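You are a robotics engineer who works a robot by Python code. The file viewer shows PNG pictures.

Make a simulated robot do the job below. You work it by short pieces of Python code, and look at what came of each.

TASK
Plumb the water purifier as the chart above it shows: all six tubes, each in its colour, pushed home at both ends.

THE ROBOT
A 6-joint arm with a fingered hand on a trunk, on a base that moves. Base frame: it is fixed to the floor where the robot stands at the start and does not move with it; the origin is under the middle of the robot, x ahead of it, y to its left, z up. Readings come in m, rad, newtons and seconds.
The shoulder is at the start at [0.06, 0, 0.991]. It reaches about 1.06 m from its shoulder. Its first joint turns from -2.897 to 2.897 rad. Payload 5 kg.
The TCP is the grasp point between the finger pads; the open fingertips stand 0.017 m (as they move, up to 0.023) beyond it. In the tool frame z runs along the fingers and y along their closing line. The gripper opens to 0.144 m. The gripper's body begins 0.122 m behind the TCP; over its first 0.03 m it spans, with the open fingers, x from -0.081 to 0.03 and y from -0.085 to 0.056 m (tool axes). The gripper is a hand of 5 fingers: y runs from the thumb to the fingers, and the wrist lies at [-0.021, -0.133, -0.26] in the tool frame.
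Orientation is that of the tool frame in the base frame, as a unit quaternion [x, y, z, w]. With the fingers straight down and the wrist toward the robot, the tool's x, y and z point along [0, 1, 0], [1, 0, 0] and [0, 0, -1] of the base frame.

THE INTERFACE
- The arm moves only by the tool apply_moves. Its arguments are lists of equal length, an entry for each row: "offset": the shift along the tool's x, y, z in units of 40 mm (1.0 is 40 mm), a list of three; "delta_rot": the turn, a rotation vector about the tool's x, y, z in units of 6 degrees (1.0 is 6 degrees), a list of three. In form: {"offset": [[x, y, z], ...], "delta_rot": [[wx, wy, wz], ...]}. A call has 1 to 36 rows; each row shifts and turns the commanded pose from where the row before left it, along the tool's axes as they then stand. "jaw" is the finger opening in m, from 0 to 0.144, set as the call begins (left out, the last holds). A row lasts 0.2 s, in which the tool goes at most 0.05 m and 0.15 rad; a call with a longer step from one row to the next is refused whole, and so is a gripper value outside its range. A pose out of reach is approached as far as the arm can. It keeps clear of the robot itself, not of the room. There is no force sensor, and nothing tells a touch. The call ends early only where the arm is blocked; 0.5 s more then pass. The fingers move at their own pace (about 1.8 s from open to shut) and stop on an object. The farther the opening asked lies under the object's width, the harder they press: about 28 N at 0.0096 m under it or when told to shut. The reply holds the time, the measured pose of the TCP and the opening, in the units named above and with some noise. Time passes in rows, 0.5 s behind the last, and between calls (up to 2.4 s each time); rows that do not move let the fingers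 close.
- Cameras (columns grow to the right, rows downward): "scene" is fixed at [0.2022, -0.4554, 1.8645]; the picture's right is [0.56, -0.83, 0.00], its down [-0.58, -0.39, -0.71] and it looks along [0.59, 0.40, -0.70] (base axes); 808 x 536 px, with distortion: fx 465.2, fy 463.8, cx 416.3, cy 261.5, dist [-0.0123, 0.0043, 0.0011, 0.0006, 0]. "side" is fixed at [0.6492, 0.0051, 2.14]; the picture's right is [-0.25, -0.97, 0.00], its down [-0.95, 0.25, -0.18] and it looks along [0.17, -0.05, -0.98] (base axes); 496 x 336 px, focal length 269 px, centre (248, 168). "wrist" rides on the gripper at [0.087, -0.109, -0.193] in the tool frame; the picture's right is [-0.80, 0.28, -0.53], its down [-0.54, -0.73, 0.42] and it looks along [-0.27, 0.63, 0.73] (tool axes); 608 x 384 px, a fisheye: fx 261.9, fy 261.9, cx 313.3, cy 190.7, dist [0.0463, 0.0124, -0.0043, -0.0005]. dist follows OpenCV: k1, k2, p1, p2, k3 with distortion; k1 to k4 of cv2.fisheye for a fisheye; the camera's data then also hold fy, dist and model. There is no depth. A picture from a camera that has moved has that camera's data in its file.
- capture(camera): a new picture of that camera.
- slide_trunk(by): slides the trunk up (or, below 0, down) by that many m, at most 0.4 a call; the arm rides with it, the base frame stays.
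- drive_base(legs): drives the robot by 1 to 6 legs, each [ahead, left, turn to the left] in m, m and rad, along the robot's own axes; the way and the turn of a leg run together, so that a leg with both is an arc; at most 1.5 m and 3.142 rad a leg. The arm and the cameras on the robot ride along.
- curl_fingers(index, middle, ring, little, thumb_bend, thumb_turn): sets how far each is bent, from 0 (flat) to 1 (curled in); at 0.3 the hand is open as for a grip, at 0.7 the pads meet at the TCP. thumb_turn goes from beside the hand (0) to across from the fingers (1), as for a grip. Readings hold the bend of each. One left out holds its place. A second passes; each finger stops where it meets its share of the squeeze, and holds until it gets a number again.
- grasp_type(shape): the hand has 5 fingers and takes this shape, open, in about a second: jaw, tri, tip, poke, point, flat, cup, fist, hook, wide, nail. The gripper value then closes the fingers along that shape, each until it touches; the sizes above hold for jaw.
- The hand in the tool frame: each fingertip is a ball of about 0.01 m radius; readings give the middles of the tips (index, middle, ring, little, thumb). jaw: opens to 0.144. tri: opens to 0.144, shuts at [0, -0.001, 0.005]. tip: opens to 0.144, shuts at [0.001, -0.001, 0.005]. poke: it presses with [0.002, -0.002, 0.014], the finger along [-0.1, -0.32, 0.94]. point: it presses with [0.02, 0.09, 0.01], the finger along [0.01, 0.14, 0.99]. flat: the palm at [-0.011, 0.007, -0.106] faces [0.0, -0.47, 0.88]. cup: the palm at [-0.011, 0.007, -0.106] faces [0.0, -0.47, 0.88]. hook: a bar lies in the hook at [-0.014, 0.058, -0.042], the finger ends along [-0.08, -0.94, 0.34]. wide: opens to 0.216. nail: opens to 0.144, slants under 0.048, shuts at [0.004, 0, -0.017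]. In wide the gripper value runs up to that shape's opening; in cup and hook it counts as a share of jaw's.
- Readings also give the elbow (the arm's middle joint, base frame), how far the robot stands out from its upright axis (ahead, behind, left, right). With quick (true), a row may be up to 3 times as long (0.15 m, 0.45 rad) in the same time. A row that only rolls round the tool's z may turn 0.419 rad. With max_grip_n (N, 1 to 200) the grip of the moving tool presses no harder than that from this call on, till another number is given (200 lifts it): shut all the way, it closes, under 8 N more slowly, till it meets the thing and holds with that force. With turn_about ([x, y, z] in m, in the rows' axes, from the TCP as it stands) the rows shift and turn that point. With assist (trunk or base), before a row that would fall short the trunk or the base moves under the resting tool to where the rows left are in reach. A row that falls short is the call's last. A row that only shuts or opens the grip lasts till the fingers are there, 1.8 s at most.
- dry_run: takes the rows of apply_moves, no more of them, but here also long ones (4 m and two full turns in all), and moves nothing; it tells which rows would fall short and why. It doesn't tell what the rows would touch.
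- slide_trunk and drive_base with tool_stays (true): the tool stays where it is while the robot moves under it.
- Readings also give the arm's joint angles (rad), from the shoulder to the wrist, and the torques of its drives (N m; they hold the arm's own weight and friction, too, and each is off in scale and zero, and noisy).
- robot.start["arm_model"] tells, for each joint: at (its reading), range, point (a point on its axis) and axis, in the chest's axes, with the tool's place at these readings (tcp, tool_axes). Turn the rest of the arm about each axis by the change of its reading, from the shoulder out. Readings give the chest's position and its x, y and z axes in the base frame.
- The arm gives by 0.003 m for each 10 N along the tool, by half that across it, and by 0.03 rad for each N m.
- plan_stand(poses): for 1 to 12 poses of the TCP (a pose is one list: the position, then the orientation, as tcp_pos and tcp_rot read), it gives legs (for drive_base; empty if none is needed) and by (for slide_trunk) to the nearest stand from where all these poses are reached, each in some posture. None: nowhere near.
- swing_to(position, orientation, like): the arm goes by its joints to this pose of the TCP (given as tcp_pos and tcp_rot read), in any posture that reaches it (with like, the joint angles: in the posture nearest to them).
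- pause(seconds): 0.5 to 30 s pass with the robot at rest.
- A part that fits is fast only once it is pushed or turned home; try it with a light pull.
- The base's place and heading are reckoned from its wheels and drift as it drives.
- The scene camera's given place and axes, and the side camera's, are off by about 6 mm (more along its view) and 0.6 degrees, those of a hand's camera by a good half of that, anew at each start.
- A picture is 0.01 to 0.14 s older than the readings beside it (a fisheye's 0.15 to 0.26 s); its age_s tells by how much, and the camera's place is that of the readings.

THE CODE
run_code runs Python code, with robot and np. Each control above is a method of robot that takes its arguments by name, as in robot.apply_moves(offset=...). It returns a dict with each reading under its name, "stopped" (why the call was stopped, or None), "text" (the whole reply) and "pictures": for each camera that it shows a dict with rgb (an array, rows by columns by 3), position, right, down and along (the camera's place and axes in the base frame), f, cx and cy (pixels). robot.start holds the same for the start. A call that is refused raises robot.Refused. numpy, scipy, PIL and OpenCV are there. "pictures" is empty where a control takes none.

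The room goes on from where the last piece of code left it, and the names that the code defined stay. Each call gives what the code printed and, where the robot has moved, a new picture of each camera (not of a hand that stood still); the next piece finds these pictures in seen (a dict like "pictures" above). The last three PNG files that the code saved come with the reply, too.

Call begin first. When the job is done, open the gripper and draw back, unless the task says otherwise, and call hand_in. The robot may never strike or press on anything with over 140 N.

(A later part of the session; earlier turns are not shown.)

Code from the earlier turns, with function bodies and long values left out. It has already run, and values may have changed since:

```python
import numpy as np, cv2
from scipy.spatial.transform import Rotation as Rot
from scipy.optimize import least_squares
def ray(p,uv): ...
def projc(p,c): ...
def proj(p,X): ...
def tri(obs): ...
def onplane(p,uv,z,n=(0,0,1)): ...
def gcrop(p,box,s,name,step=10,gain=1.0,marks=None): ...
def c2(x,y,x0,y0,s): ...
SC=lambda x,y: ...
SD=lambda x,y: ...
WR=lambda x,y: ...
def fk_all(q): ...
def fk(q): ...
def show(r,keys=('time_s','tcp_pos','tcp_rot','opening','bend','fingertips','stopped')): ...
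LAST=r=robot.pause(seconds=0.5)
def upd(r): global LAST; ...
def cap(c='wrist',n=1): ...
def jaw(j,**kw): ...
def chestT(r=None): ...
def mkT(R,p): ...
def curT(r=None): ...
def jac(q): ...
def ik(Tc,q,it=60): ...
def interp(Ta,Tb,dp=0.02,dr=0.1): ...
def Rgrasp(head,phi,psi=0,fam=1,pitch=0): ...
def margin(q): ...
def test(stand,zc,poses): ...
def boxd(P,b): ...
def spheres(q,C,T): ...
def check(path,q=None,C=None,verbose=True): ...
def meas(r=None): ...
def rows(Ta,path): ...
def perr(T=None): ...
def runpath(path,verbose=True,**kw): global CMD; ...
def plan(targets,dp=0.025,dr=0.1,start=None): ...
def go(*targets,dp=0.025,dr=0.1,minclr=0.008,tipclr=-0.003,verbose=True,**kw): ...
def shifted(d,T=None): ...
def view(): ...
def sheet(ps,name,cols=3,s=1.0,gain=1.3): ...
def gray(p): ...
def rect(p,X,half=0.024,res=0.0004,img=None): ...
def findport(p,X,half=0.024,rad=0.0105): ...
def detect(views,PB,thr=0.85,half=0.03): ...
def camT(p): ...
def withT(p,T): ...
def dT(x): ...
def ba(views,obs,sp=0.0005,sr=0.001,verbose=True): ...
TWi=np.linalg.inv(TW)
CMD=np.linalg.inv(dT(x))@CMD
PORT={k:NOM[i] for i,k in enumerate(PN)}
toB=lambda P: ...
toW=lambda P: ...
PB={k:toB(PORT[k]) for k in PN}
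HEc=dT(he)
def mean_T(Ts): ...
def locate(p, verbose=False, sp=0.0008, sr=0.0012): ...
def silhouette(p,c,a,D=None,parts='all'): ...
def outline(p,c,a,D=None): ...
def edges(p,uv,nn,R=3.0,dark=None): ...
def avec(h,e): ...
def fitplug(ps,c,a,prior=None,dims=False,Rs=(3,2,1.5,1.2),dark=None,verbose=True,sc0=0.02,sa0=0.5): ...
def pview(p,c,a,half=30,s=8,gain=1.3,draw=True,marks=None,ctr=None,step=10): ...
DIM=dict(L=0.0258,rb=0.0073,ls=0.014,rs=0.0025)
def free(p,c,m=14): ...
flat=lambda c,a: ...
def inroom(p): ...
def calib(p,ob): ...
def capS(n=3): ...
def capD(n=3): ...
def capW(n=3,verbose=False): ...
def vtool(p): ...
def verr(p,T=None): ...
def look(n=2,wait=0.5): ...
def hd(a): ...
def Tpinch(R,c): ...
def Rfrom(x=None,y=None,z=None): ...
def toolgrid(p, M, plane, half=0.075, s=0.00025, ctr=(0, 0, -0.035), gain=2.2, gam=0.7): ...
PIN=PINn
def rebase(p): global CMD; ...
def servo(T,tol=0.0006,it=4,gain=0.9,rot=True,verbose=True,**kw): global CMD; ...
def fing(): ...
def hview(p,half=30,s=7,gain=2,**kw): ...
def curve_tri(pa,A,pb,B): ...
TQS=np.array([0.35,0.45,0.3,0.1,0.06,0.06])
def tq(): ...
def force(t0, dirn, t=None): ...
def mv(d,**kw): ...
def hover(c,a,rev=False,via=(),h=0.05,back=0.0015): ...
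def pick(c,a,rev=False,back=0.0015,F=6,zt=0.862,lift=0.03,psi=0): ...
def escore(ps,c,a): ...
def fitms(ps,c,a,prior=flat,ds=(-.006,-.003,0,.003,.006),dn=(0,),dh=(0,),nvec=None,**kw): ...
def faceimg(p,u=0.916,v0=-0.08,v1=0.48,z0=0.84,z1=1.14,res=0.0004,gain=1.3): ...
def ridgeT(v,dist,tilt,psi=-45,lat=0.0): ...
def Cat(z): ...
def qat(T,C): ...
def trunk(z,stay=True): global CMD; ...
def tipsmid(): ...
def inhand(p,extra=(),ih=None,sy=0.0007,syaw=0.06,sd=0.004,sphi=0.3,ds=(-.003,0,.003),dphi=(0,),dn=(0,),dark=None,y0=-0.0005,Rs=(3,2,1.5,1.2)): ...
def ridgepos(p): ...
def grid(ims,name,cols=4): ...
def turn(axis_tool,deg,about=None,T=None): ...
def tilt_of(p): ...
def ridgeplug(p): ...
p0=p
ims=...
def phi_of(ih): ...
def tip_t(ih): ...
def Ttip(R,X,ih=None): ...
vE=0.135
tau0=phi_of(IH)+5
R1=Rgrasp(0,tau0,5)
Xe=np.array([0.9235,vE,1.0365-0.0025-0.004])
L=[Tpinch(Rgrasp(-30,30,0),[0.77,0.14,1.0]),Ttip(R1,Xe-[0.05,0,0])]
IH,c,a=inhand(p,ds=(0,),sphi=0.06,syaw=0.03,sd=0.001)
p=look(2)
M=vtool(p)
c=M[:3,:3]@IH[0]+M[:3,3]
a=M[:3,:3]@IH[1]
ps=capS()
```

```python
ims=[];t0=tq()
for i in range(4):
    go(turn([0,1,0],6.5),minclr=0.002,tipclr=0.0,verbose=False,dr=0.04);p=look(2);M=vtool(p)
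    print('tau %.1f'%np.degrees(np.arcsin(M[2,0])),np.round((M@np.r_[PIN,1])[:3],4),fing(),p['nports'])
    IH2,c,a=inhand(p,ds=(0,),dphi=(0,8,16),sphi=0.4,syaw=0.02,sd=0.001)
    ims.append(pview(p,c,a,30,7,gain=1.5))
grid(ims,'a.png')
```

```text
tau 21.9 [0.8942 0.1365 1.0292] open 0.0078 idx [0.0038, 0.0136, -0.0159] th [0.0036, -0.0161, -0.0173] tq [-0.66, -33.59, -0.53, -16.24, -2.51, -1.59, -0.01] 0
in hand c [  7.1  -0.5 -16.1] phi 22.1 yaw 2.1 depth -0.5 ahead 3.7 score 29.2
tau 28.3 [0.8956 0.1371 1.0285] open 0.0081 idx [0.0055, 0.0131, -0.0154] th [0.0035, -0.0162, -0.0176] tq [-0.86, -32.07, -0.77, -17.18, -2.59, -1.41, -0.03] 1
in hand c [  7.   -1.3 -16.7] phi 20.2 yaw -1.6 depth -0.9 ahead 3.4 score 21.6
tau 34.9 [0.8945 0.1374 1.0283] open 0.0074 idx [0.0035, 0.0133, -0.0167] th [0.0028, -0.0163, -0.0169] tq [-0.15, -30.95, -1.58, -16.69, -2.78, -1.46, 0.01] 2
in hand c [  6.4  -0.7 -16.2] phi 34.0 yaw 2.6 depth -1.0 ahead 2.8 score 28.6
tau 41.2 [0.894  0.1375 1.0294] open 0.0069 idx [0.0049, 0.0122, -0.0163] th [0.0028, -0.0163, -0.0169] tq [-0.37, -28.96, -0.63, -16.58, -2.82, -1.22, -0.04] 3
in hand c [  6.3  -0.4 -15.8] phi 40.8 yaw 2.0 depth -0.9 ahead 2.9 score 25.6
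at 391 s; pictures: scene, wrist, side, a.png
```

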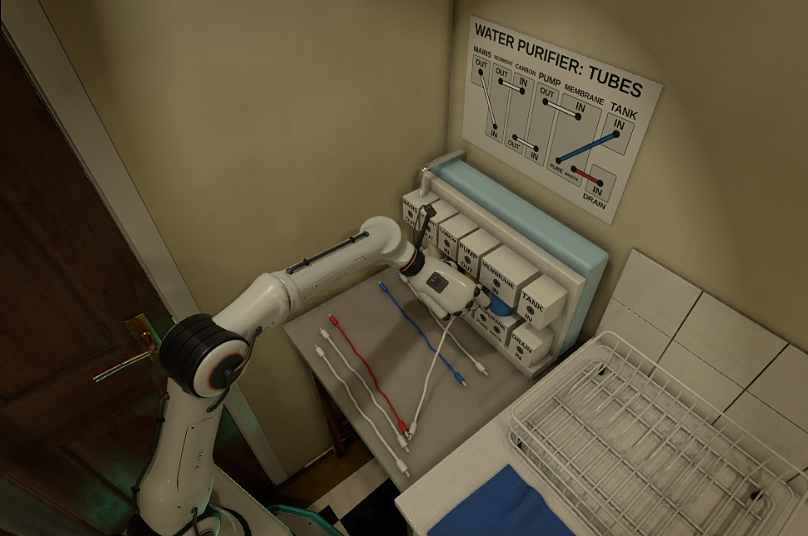

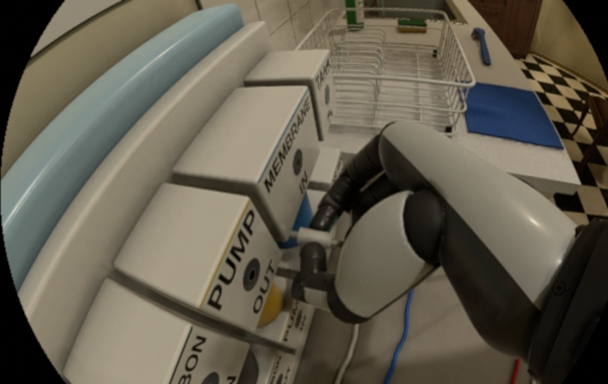

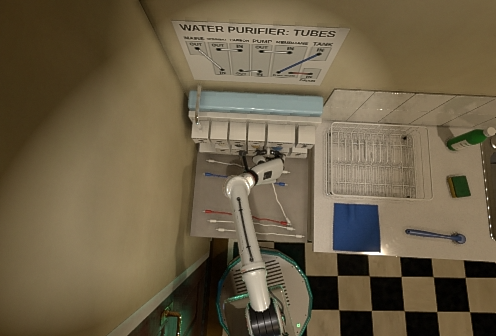

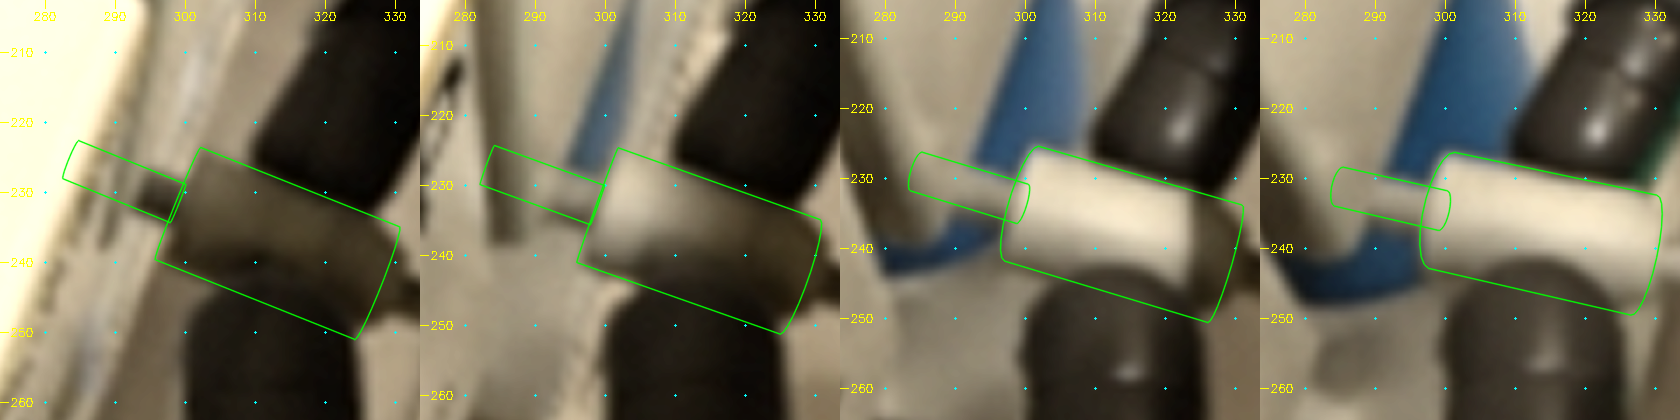

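```python
IH=IH2
jaw(0.0,max_grip_n=26);upd(robot.pause(seconds=1));mv([-0.01,0,-0.002],dp=0.005);mv([-0.05,0,0],dp=0.015);p=look(2);rebase(p);print(fing())
p0=p
go(Tpinch(Rgrasp(-35,35,0),[0.78,0.17,0.97]),dp=0.015,dr=0.06);p=look(4);rebase(p);print(fing())
ps=capS(6)
IH,c,a=inhand(p,[ps],dphi=(-15,-7,0),sphi=0.5,syaw=0.2,sy=0.001)
grid([hview(p0,30,7,gain=1.4),pview(p,c,a,30,7,gain=1.4),pview(ps,c,a,21,10,gain=1.5,draw=False),pview(ps,c,a,21,10,gain=1.5)],'a.png',4)
```

```text
open 0.0070 idx [0.0055, 0.0123, -0.0165] th [0.0025, -0.0147, -0.0174] tq [-0.31, -24.95, -1.65, -16.02, -2.55, -0.88, -0.16]
at [0.7854 0.169  0.9538] err mm/deg [ 0.   3.4 -0.3] [ 0.1   0.16 -0.13] open 0.007
open 0.0070 idx [0.0055, 0.0123, -0.0165] th [0.0025, -0.0147, -0.0174] tq [-0.37, -30.18, -0.86, -13.57, -2.52, -0.51, -0.08]
in hand c [  6.7  -0.7 -16.9] phi 36.2 yaw -0.7 depth -1.8 ahead 2.6 score 77.1
at 408 s; pictures: scene, wrist, side, a.png
```

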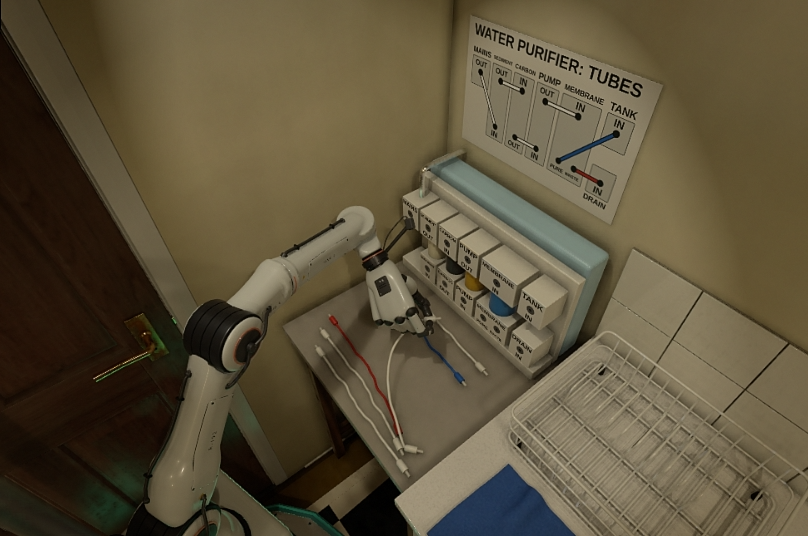

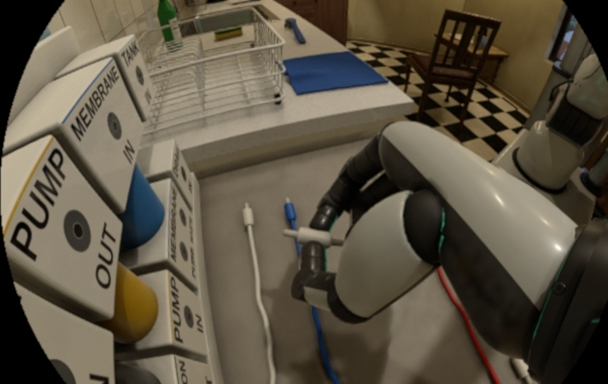

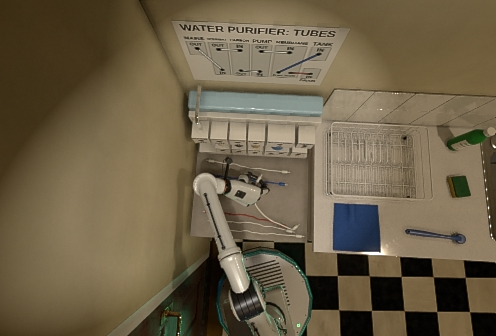

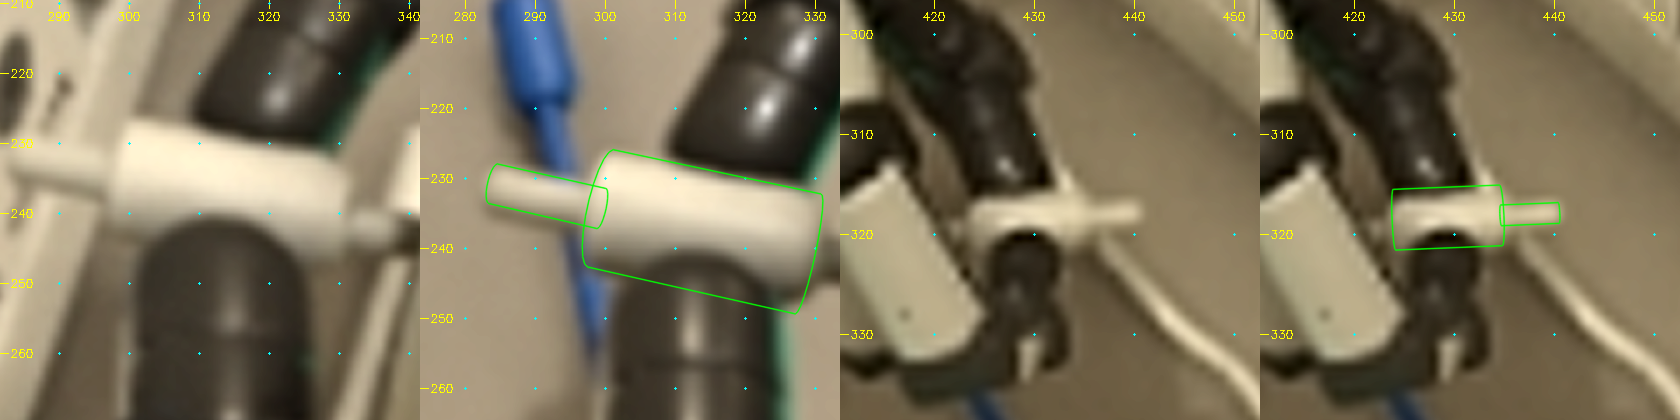

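```python
def locate(p,verbose=False,sp=0.001,sr=0.0015,thr=0.93):
    q=withT(p,camT(p)@HEc);o,_=detect([q],PB,thr=thr,half=0.02);T=TWi@camT(q);o=[k for k in o if k[1] not in SKIP]
    for rep in range(2):
        if not len(o):break
        Xs=np.array([PORT[k[1]] for k in o]);uv=np.array([k[2] for k in o]);sg=np.array([0.12 if k[3]>0.96 else 0.3 for k in o])[:,None]
        s=least_squares(lambda x:np.r_[((proj(withT(p,T@dT(x)),Xs)-uv)/sg).ravel(),x[:3]/sp,x[3:]/sr],np.zeros(6),x_scale=0.001,loss='soft_l1',f_scale=2)
        e=np.abs(s.fun[:-6].reshape(-1,2)).max(1)
        if rep==0 and e.max()>5: o=[k for k,ee in zip(o,e) if ee<=5];continue
        T=T@dT(s.x)
        if verbose: print('locate',[(k[1],round(k[3],2)) for k in o],'corr mm',np.round(s.x[:3]*1000,1),'deg',np.round(np.degrees(s.x[3:]),2),'res',np.round(e,1))
        break
    w=withT(p,T);w['nports']=len(o);return w
SKIP=set()
def Rins(psi,ih=None,pitch=0):
    # tool orientation that lays the held plug along +u, rolled by psi
    a=(ih or IH)[1];y=np.array([0,1.,0]);y=y-a*(a@y);y/=np.linalg.norm(y);Bt=np.stack([a,y,np.cross(a,y)],1)
    Bw=Rot.from_rotvec([np.radians(psi),0,0]).as_matrix()@np.array([[1,0,0],[0,-1,0],[0,0,-1.]])
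    return Rot.from_rotvec([0,-np.radians(pitch),0]).as_matrix()@Bw@Bt.T
def plugW(p,ih=None):
    ih=ih or IH;M=vtool(p);return M[:3,:3]@ih[0]+M[:3,3],M[:3,:3]@ih[1]
def tipW(p,ih=None): return (vtool(p)@np.r_[tip_t(ih or IH),1])[:3]
def circ(k,r,n=16): t=np.linspace(0,2*np.pi,n,endpoint=False);return PORT[k]+r*np.c_[0*t,np.cos(t),np.sin(t)]
def portview(p,k,ps=None,name='a.png',extra=()):
    c,a=plugW(p);ps=ps or capS(4);ax_=np.array([tipW(p)+a*s for s in np.arange(0.004,0.03,0.004) if (tipW(p)+a*s)[0]<0.917]+[PORT[k]])
    ctr=(proj(p,PORT[k])+proj(p,c))/2;cs=proj(ps,PORT[k])
    grid([pview(p,c,a,36,7,gain=1.4,marks=proj(p,ax_),ctr=ctr),pview(p,c,a,36,7,gain=1.4,draw=False,ctr=ctr),pview(ps,c,a,14,16,gain=1.4,marks=proj(ps,PORT[k][None]),ctr=cs),pview(ps,c,a,14,16,gain=1.4,draw=False,ctr=cs)]+list(extra),name,4)
IH2V=IH
K='sedin';R=Rins(25)
L=[Ttip(Rins(15),[0.84,0.28,0.95]),Ttip(R,PORT[K]-[0.035,0,0])]
check(plan(L+[Ttip(R,PORT[K]+[0.014,0,0])]))
go(*L,dp=0.015,dr=0.06);p=servo(L[-1],it=2,tol=0.001)
T=Ttip(R,PORT[K]-[0.012,0,0]);go(T,dp=0.008,verbose=False,minclr=0.003);p=servo(T,minclr=0.003)
p=capW(3,True);ih,c,a=inhand(p,ds=(0,),sphi=0.03,syaw=0.03,sd=0.0006,y0=IH[0][1],sy=0.0005);print('tip-port',np.round((tipW(p)-PORT[K])*1000,1),np.round((tipW(p,ih)-PORT[K])*1000,1),fing())
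portview(p,K)
```

```text
{'err': np.float64(0.0), 'margin': np.float64(0.63), 'maxdq': np.float64(0.12), 'minq6': np.float64(1.16), 'q': array([-0.16,  0.68,  1.16, -0.9 ,  1.22,  2.27]), 'tips': (0.0056, 'itip', 'pur', 12), 'body': (0.0082, 'iDIP', 'pur', 12)}
at [0.8598 0.349  0.9081] err mm/deg [ 1.1  0.3 -0.7] [-0.04  0.38 -0.02] open 0.0063
servo 1 left mm [ 0.3 -0.2  0.1] deg [-0.01 -0.43 -0.  ] ports 6
servo 2 left mm [ 0.1  0.  -0.1] deg [-0.01 -0.42 -0.02] ports 6
locate [('sedout', 0.97), ('sedin', 0.98), ('carbout', 0.98), ('pumpin', 0.97), ('pure', 0.95), ('waste', 0.94)] corr mm [ 1.   0.1 -0.5] deg [-0.06  0.07 -0.06] res [0.2 0.5 0.5 0.6 0.1 0.4]
in hand c [  6.1  -0.9 -17.2] phi 46.0 yaw 0.1 depth -2.0 ahead 1.7 score 15.4
tip-port [-12.   -0.   -0.1] [-13.1   1.7  -4.3] open 0.0063 idx [0.0056, 0.0129, -0.0158] th [0.0017, -0.0154, -0.0179] tq [-0.4, -32.76, -1.21, -15.67, -1.74, -1.11, 0.0]
at 417 s; pictures: scene, wrist, side, a.png
```

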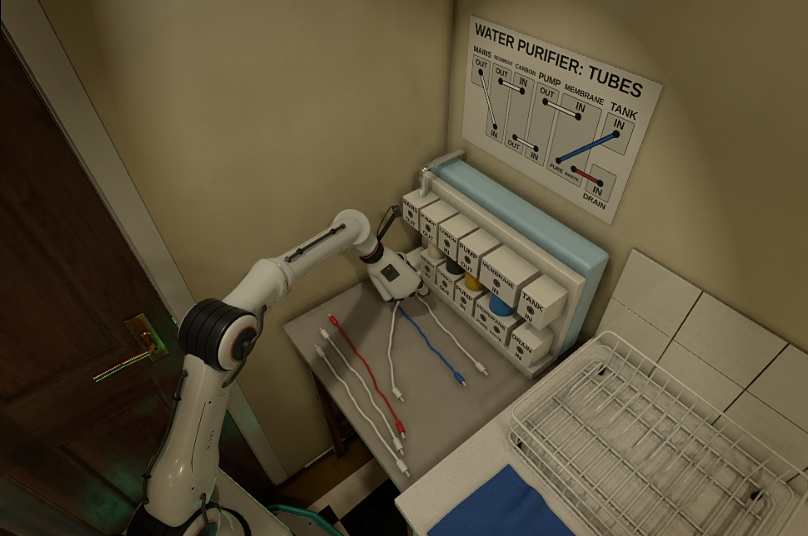

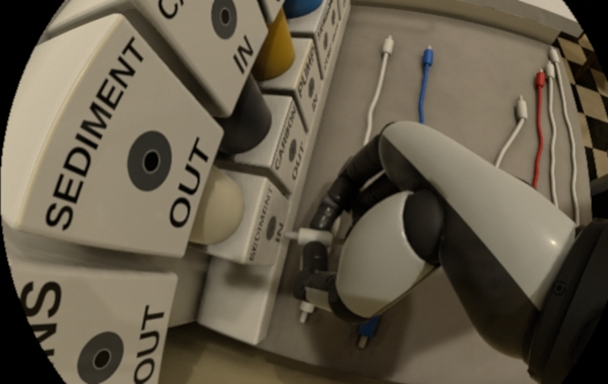

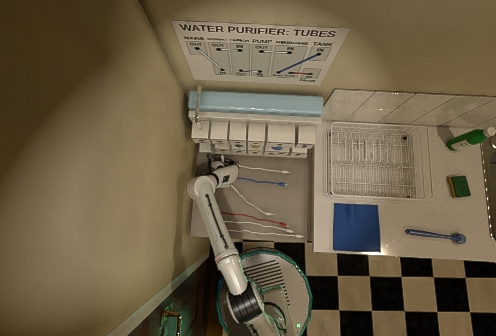

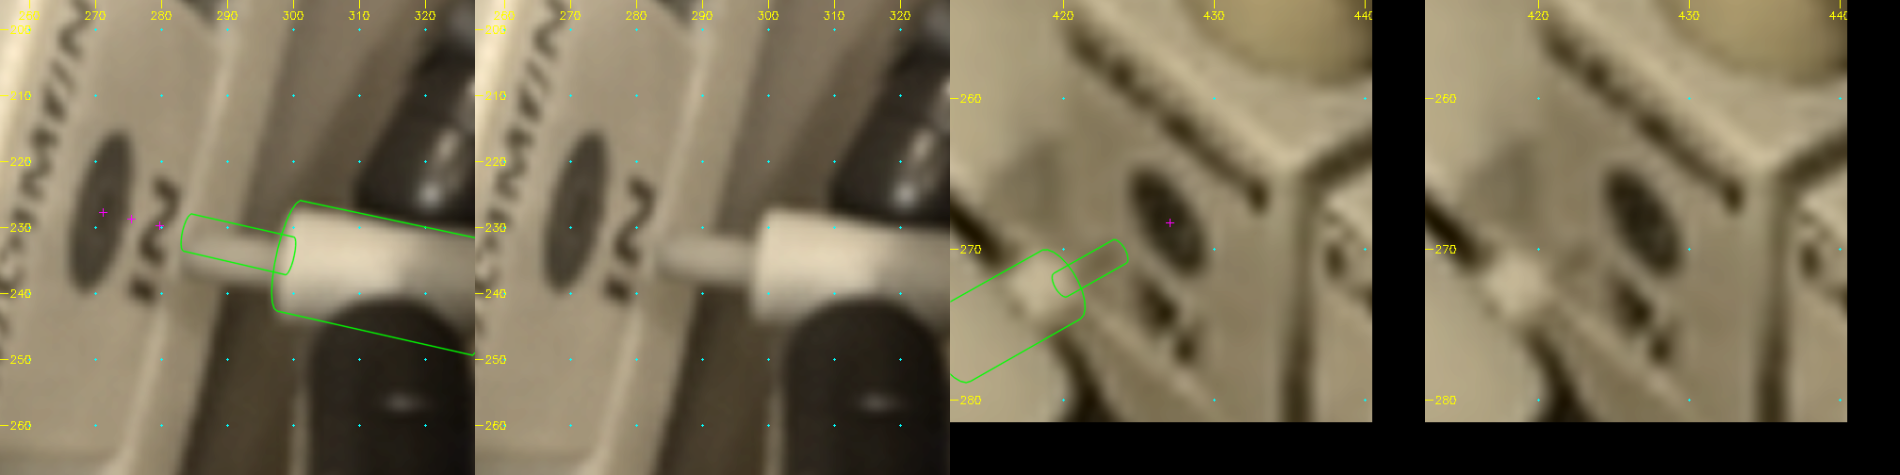

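```python
def refit(p,extra=(),sphi=0.012,syaw=0.15,**kw):
    ih,c,a=inhand(p,extra,ds=(-.0015,0,.0015),sphi=sphi,syaw=syaw,sd=0.0005,y0=IH[0][1],sy=0.0007,**kw);return ih
IH=refit(p,Rs=(4,3,2,1.5,1.2));R=Rins(25)
T=Ttip(R,PORT[K]-[0.010,0,0]);go(T,dp=0.008,dr=0.04,verbose=False,minclr=0.003);p=look(3);rebase(p);IH=refit(p)
T=Ttip(Rins(25),PORT[K]-[0.003,0,0]);go(T,dp=0.004,verbose=False,minclr=0.003);p=servo(T,minclr=0.003,it=3)
p=capW(3,True);ih=refit(p);print('tip-port',np.round((tipW(p)-PORT[K])*1000,1),np.round((tipW(p,ih)-PORT[K])*1000,1),fing());IH=ih
portview(p,K,capS(8))
```

```text
in hand c [  6.4  -0.9 -16.9] phi 36.2 yaw -5.6 depth -1.6 ahead 2.4 score 27.8
in hand c [  7.6  -1.  -16. ] phi 35.5 yaw -5.9 depth -1.6 ahead 3.9 score 22.4
servo 3 left mm [-0.5  0.5  0.1] deg [-0.26 -0.34  0.01] ports 4
locate [('sedout', 0.96), ('sedin', 0.96), ('carbout', 0.96), ('pumpin', 0.94)] corr mm [-0.2 -0.2 -0.9] deg [0.03 0.04 0.05] res [0.1 0.5 0.7 0.3]
in hand c [  9.3  -1.2 -14.8] phi 34.9 yaw -5.0 depth -1.5 ahead 6.0 score 27.3
tip-port [-2.5 -0.5 -0.2] [-0.4 -1.  -0.2] open 0.0063 idx [0.0056, 0.0129, -0.0158] th [0.0017, -0.0154, -0.0179] tq [-0.5, -33.23, -1.57, -15.11, -1.79, -1.01, -0.13]
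at 423 s; pictures: scene, wrist, side, a.png
```

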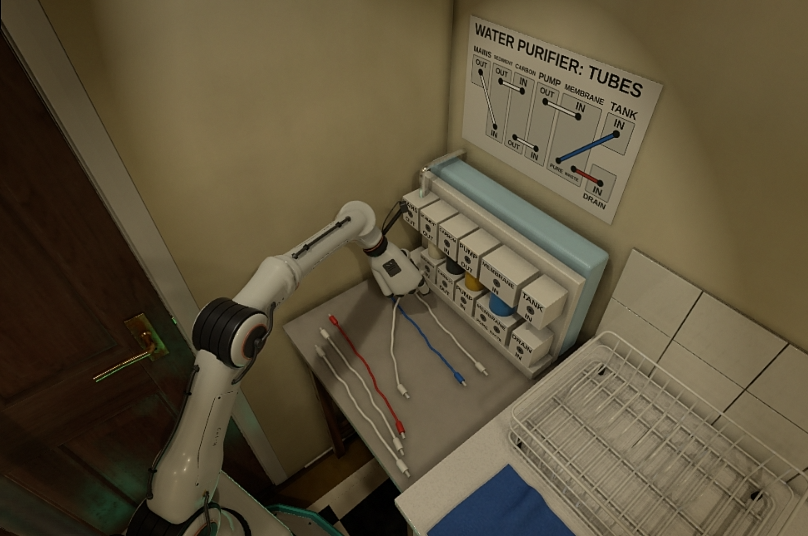

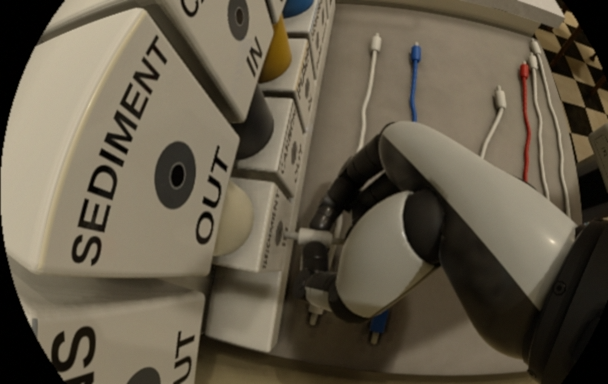

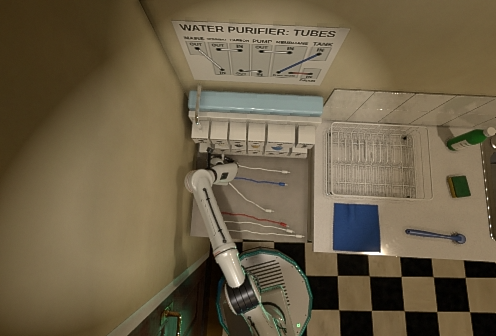

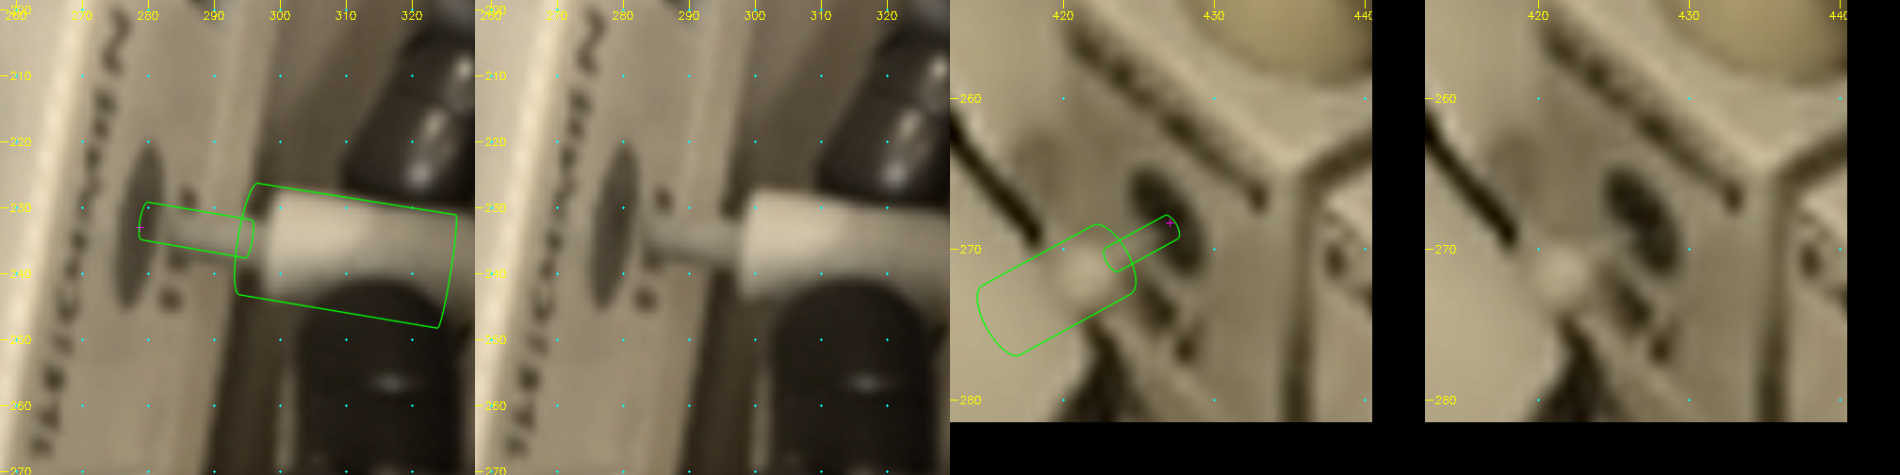

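```python
def inhand(p,extra=(),ih=None,sy=0.0007,syaw=0.06,sd=0.004,sphi=0.3,sax=0.02,ds=(-.003,0,.003),dphi=(0,),dn=(0,),dyaw=(0,),dark=None,y0=-0.0005,Rs=(3,2,1.5,1.2),verbose=True):
    ih=ih or IH;M=vtool(p);R=M[:3,:3];t=M[:3,3];best=None;ps=[p]+list(extra)
    f0=np.arctan2(ih[1][2],ih[1][0])
    def prior(c,a):
        ct=(c-t)@R;at=a@R;f=np.arctan2(at[2],at[0]);n=np.array([-np.sin(f),0,np.cos(f)])
        return np.array([(ct[1]-y0)/sy,(at[1]-ih[1][1])/syaw,((ct-ih[0])@n)/sd,(f-f0)/sphi,((ct-ih[0])@at)/sax])
    def prior_sq(c,a):
        r=prior(c,a);return np.repeat(r/4,16)   # split up, so the robust loss leaves the prior alone
    for df in dphi:
     for dy in dyaw:
      at=Rot.from_rotvec([0,-np.radians(df),0]).apply(ih[1]);at=at+[0,np.radians(dy),0];at/=np.linalg.norm(at);nt=np.cross(at,[0,1,0])
      for s in ds:
        for n in dn:
            c,a,_=fitplug(ps,R@(ih[0]+s*at+n*nt)+t,R@at,prior=prior_sq,verbose=False,dark=dark,Rs=Rs);sc_=escore(ps,c,a)-0.5*np.sum(prior(c,a)**2)
            if best is None or sc_>best[0]:best=(sc_,c,a)
    sc_,c,a=best;ct=(c-t)@R;at=a@R;f=np.arctan2(at[2],at[0]);n=np.array([-np.sin(f),0,np.cos(f)])
    if verbose: print('in hand c',np.round(ct*1000,1),'phi %.1f yaw %.1f depth %.1f ahead %.1f score %.1f'%(np.degrees(f),np.degrees(np.arcsin(at[1])),(ct-PIN)@n*1000,(ct-PIN)@at*1000,sc_))
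    return (ct,at),c,a
def refit(p,extra=(),sphi=0.012,syaw=0.12,sax=0.0002,dyaw=(-5,0,5),**kw):
    return inhand(p,extra,ih=IH2V,ds=(0,),dyaw=dyaw,sphi=sphi,syaw=syaw,sax=sax,sd=0.0004,y0=IH2V[0][1],sy=0.0007,**kw)[0]
IH=refit(p,Rs=(2,1.5,1.2));print('tip-port',np.round((tipW(p)-PORT[K])*1000,1))
T=Ttip(Rins(25),PORT[K]-[0.0015,0,0]);p=servo(T,minclr=0.003,it=3)
p=capW(3,True);IH=refit(p,Rs=(2,1.5,1.2));print('tip-port',np.round((tipW(p)-PORT[K])*1000,1),fing())
portview(p,K,capS(8))
```

```text
in hand c [  6.4  -0.8 -16.9] phi 36.6 yaw -4.1 depth -1.7 ahead 2.3 score 23.8
tip-port [-4.1 -1.1 -1.1]
servo 3 left mm [-0.1  0.7  0. ] deg [ 0.16 -0.02  0.13] ports 5
locate [('sedout', 0.97), ('sedin', 0.93), ('carbout', 0.97), ('pumpin', 0.95), ('pure', 0.94)] corr mm [ 0.2  2.1 -0.6] deg [-0.02  0.07 -0.  ] res [0.2 0.2 0.4 0.3 0.8]
in hand c [  6.2  -0.6 -16.9] phi 36.0 yaw -4.4 depth -1.5 ahead 2.3 score 26.7
tip-port [-1.5 -0.8  0.1] open 0.0063 idx [0.0056, 0.0129, -0.0158] th [0.0017, -0.0154, -0.0179] tq [-0.21, -33.04, -1.61, -15.51, -1.81, -0.99, -0.11]
at 427 s; pictures: scene, wrist, side, a.png
```

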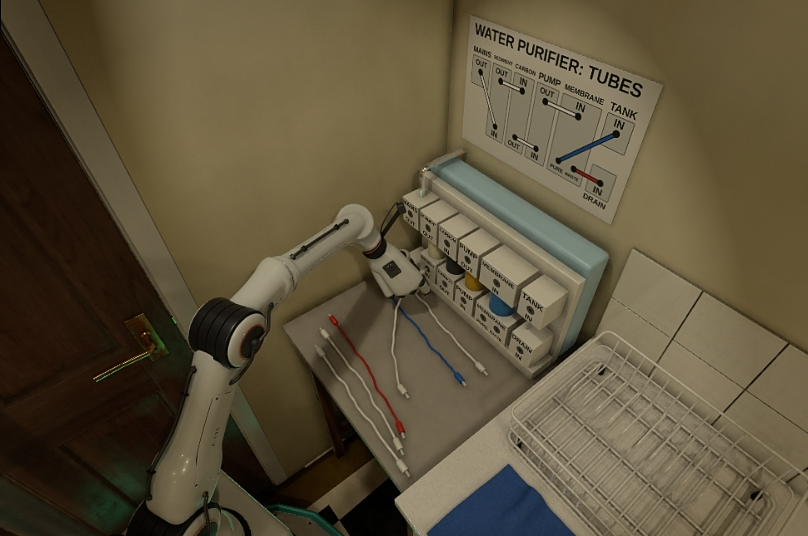

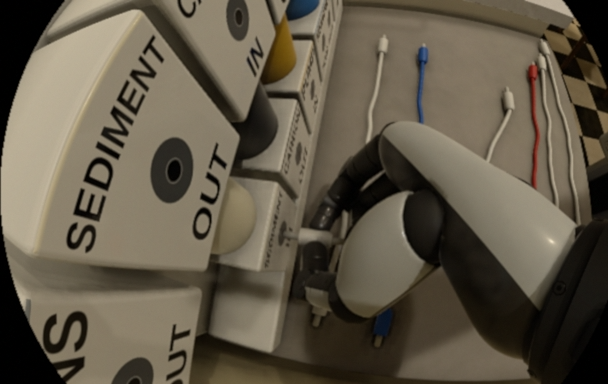

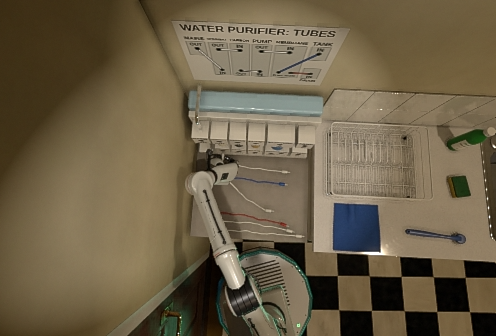

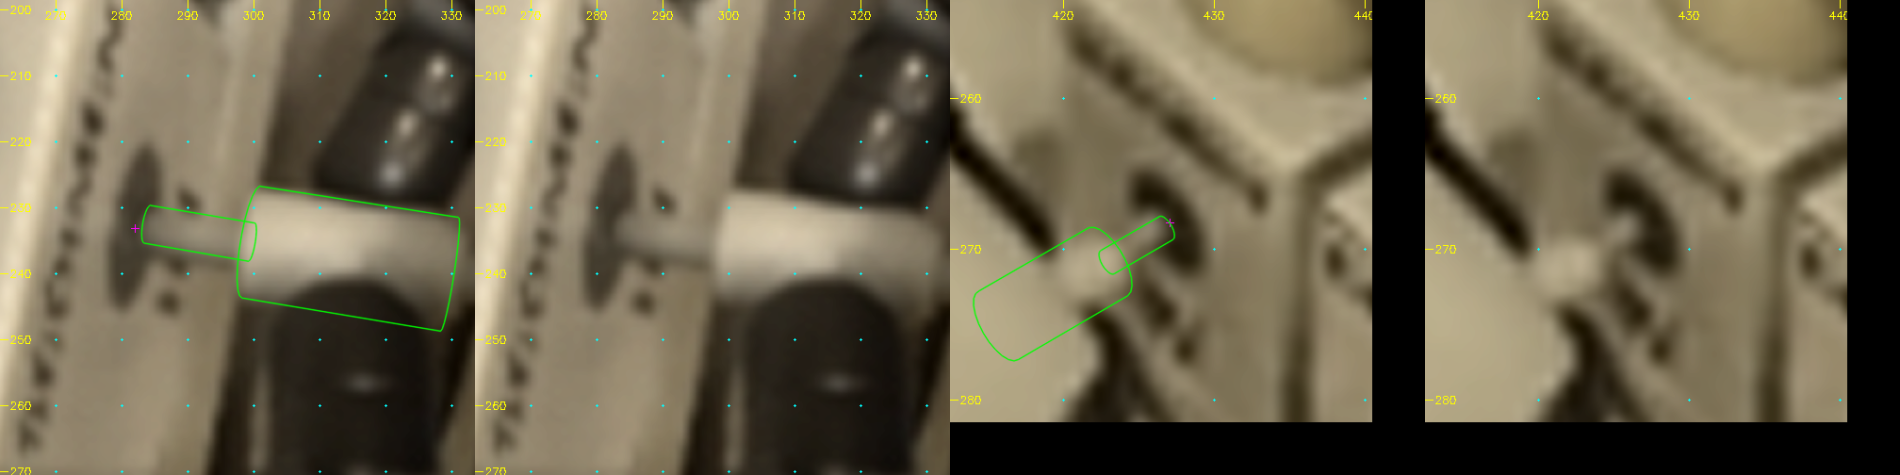

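```python
def push(K,n=8,step=0.002,Fmax=14,first=(0,0,0),t0=None,name='a.png',goal=0.0145):
    global TQ0
    if t0 is None: TQ0=tq()
    ims=[];d=np.array(first,float)
    for i in range(n):
        mv(d+[step,0,0],dp=0.004,minclr=-0.03,tipclr=-0.03);d=d*0;p=look(2);f=force(TQ0,[-1,0,0]);e=(tipW(p)-PORT[K])*1000
        print(i,'tip',np.round(e,1),'cmd %.1f'%(((CMD@np.r_[tip_t(IH),1])[0]-0.916)*1000),'F %.1f'%f,'ports',p['nports'],'open',LAST['opening'],'x',LAST['fingertips'][0][0],LAST['fingertips'][4][0])
        ims.append(pview(p,*plugW(p),26,6,gain=1.5,marks=proj(p,PORT[K][None]),ctr=(300,235)))
        if f>Fmax or (f>7 and e[0]<2.5) or e[0]>goal*1000+1.5:break
    grid(ims[-6:],name,6);return p
rebase(p);p=push(K,5,first=(0,0.0005,0))
```

```text
0 tip [ 0.2 -0.1  0.5] cmd 0.5 F 0.1 ports 4 open 0.0063 x 0.0056 0.0017
1 tip [ 1.9 -1.1  0.5] cmd 2.5 F 0.8 ports 4 open 0.0065 x 0.0056 0.0017
2 tip [ 3.  -1.3  0.8] cmd 4.5 F 2.9 ports 4 open 0.0066 x 0.0056 0.0017
3 tip [ 4.2 -1.1  0.1] cmd 6.5 F 7.5 ports 4 open 0.0065 x 0.0056 0.0016
4 tip [ 4.8 -1.2 -0.2] cmd 8.5 F 9.6 ports 3 open 0.0066 x 0.0056 0.0007
at 433 s; pictures: scene, wrist, side, a.png
```

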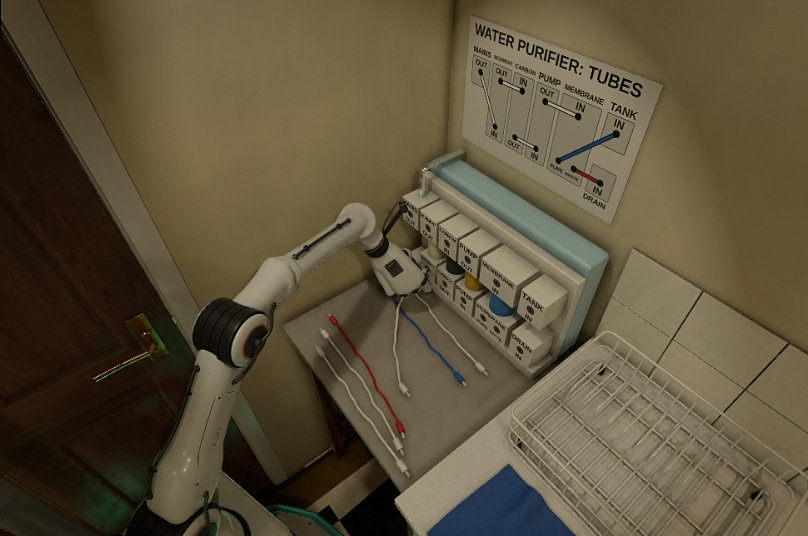

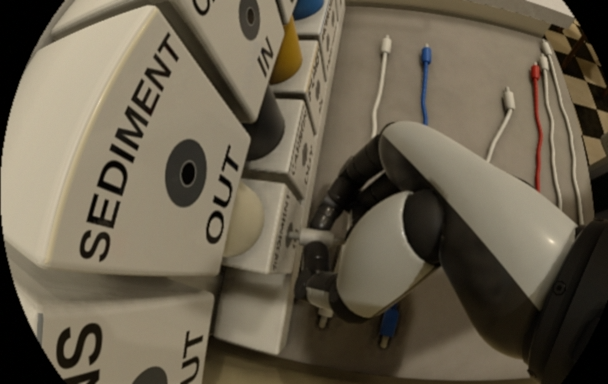

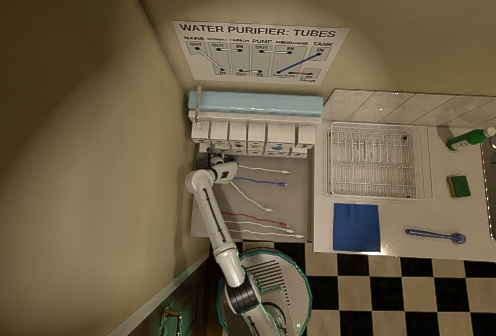

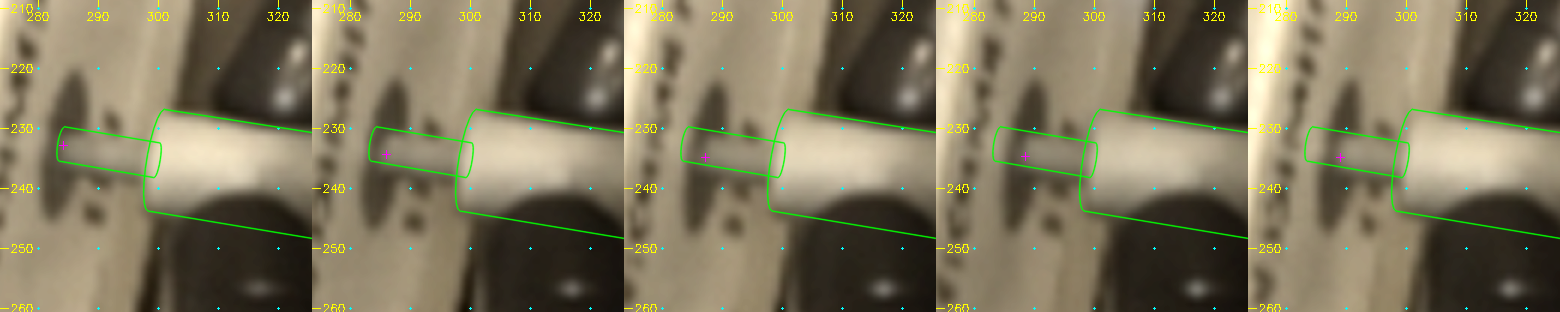

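```python
p=push(K,2,step=0.0,first=(0,0.0015,0),t0=1,Fmax=20)
p=push(K,3,step=0.0015,t0=1,Fmax=17)
```

```text
0 tip [ 5.  -0.5 -0.1] cmd 8.5 F 9.7 ports 4 open 0.0066 x 0.0056 0.0023
1 tip [ 5.1 -0.4 -0.1] cmd 8.5 F 10.0 ports 4 open 0.0066 x 0.0056 0.0023
0 tip [7.  0.3 0.4] cmd 10.0 F 7.3 ports 3 open 0.0066 x 0.0056 0.0023
1 tip [7.3 0.2 0.6] cmd 11.5 F 11.9 ports 3 open 0.007 x 0.0056 0.0023
2 tip [7.8 0.2 0.4] cmd 13.0 F 14.9 ports 3 open 0.0072 x 0.0056 0.0023
at 438 s; pictures: scene, wrist, side, a.png
```

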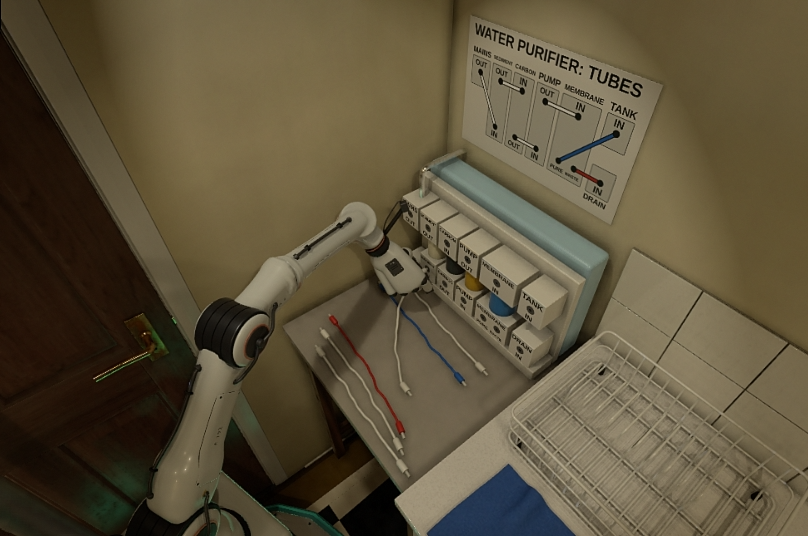

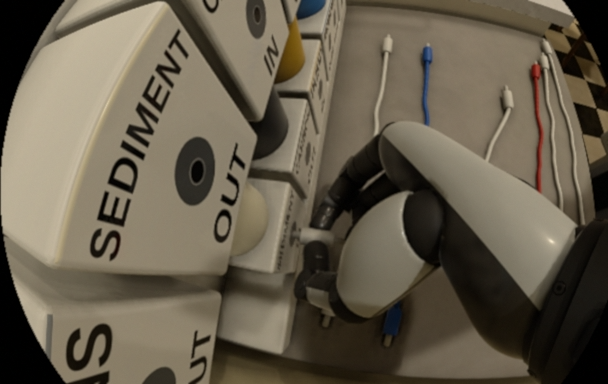

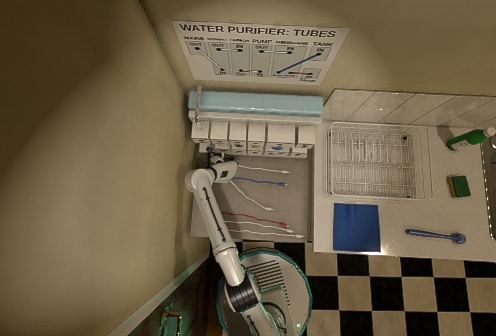

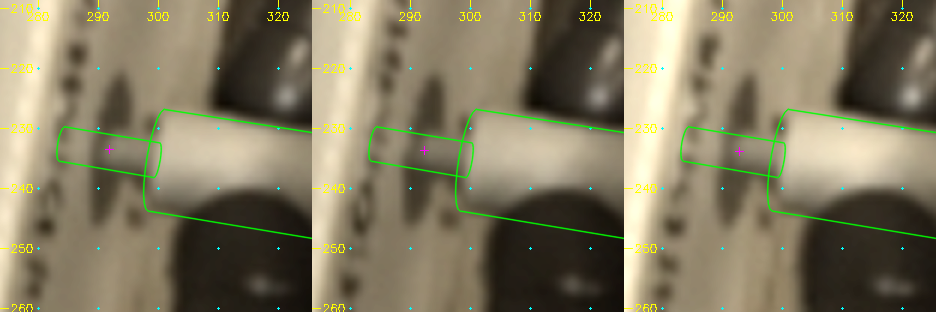

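```python
def force3(t0,n=4):
    ts=[]
    for i in range(n): upd(robot.pause(seconds=0.5));ts.append(tq())
    T,J=jac(np.array(LAST['joint angles']));C=TWi@chestT();A=-(J[:3].T@C[:3,:3].T)/TQS[:,None]
    F,*_=np.linalg.lstsq(A,(np.mean(ts,0)-t0)/TQS,rcond=None);return np.round(F,1),np.round(np.sqrt(np.diag(np.linalg.inv(A.T@A))),1)
print(force3(TQ0),TQ0,tq());p=look(3);print(np.round((tipW(p)-PORT[K])*1000,1),fing());M=vtool(p);print('axis',M[:3,:3]@IH[1])
ps=capS(8);c,a=plugW(p)
grid([hview(p,26,12,gain=1.5),pview(ps,c,a,12,26,gain=1.4,ctr=proj(ps,PORT[K])),pview(ps,c,a,12,26,gain=1.4,draw=False,ctr=proj(ps,PORT[K]))],'a.png')
```

```text
(array([-14.3,  -4.4,   0.9]), array([0.4, 0.3, 0.5])) [ -0.21 -33.04 -15.51  -1.81  -0.99  -0.11] [  0.   -33.15 -19.24  -2.81  -4.07   0.05]
[7.9 0.2 0.3] open 0.0072 idx [0.0056, 0.0129, -0.0158] th [0.0023, -0.0134, -0.0196] tq [0.55, -33.57, -1.17, -19.0, -2.8, -4.02, 0.0]
axis [ 0.99989728 -0.00842419  0.0115956 ]
at 440 s; pictures: scene, wrist, side, a.png
```

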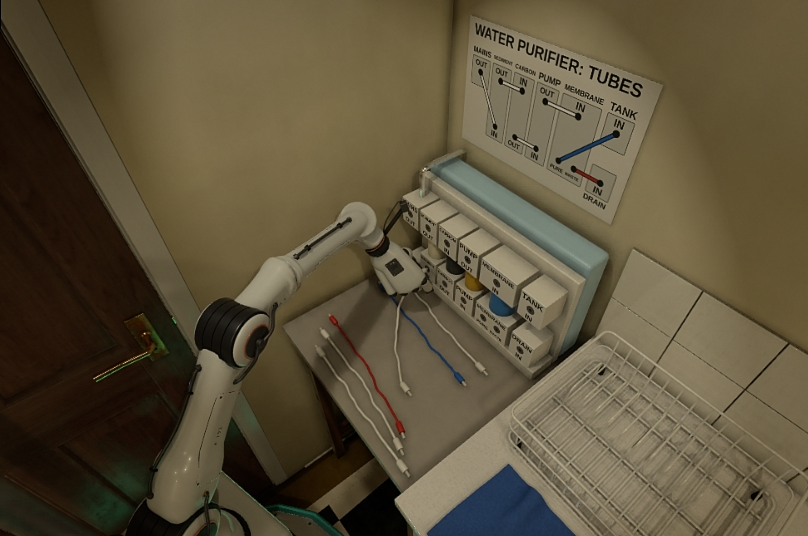

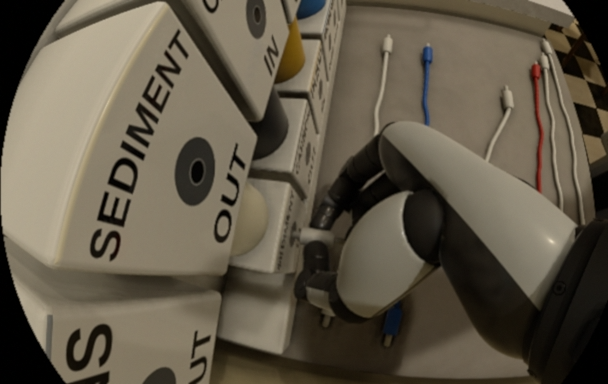

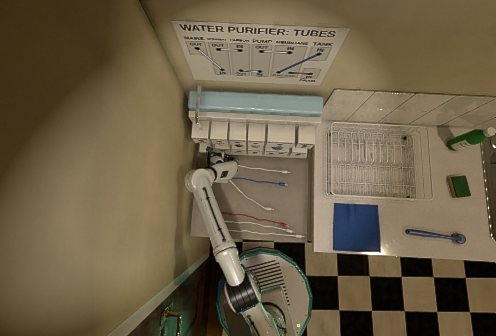

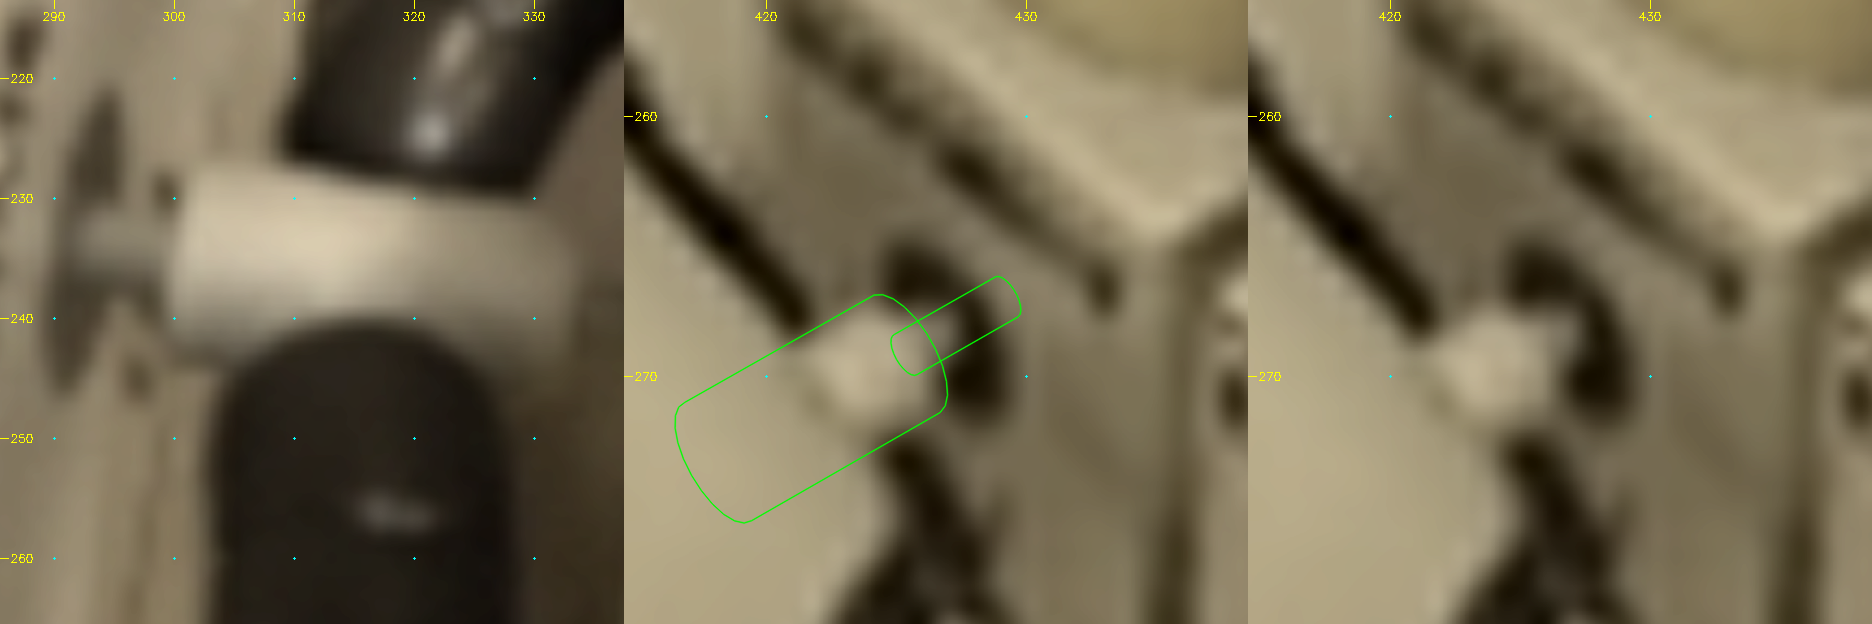

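```python
p=push(K,1,step=0.0,first=(0,-0.0012,0),t0=1,Fmax=22);print(force3(TQ0,2))
p=push(K,4,step=0.0015,t0=1,Fmax=21);print(force3(TQ0,2))
```

```text
0 tip [ 8.  -0.2  0.5] cmd 13.0 F 13.5 ports 3 open 0.0072 x 0.0056 0.0023
(array([-13. ,  -2.9,   0.7]), array([0.4, 0.3, 0.5]))
0 tip [ 8.8 -0.5  0.8] cmd 14.5 F 16.9 ports 3 open 0.0072 x 0.0056 0.0012
1 tip [ 9.5 -0.6  0.7] cmd 16.0 F 17.8 ports 4 open 0.0073 x 0.0056 0.0012
2 tip [ 9.6 -0.3  1.5] cmd 17.5 F 19.4 ports 3 open 0.0078 x 0.0056 0.0012
3 tip [11.2 -0.5  1.1] cmd 19.0 F 21.4 ports 3 open 0.0081 x 0.0056 0.0
(array([-21.3,  -2.4,   1.1]), array([0.4, 0.3, 0.5]))
at 447 s; pictures: scene, wrist, side, a.png
```

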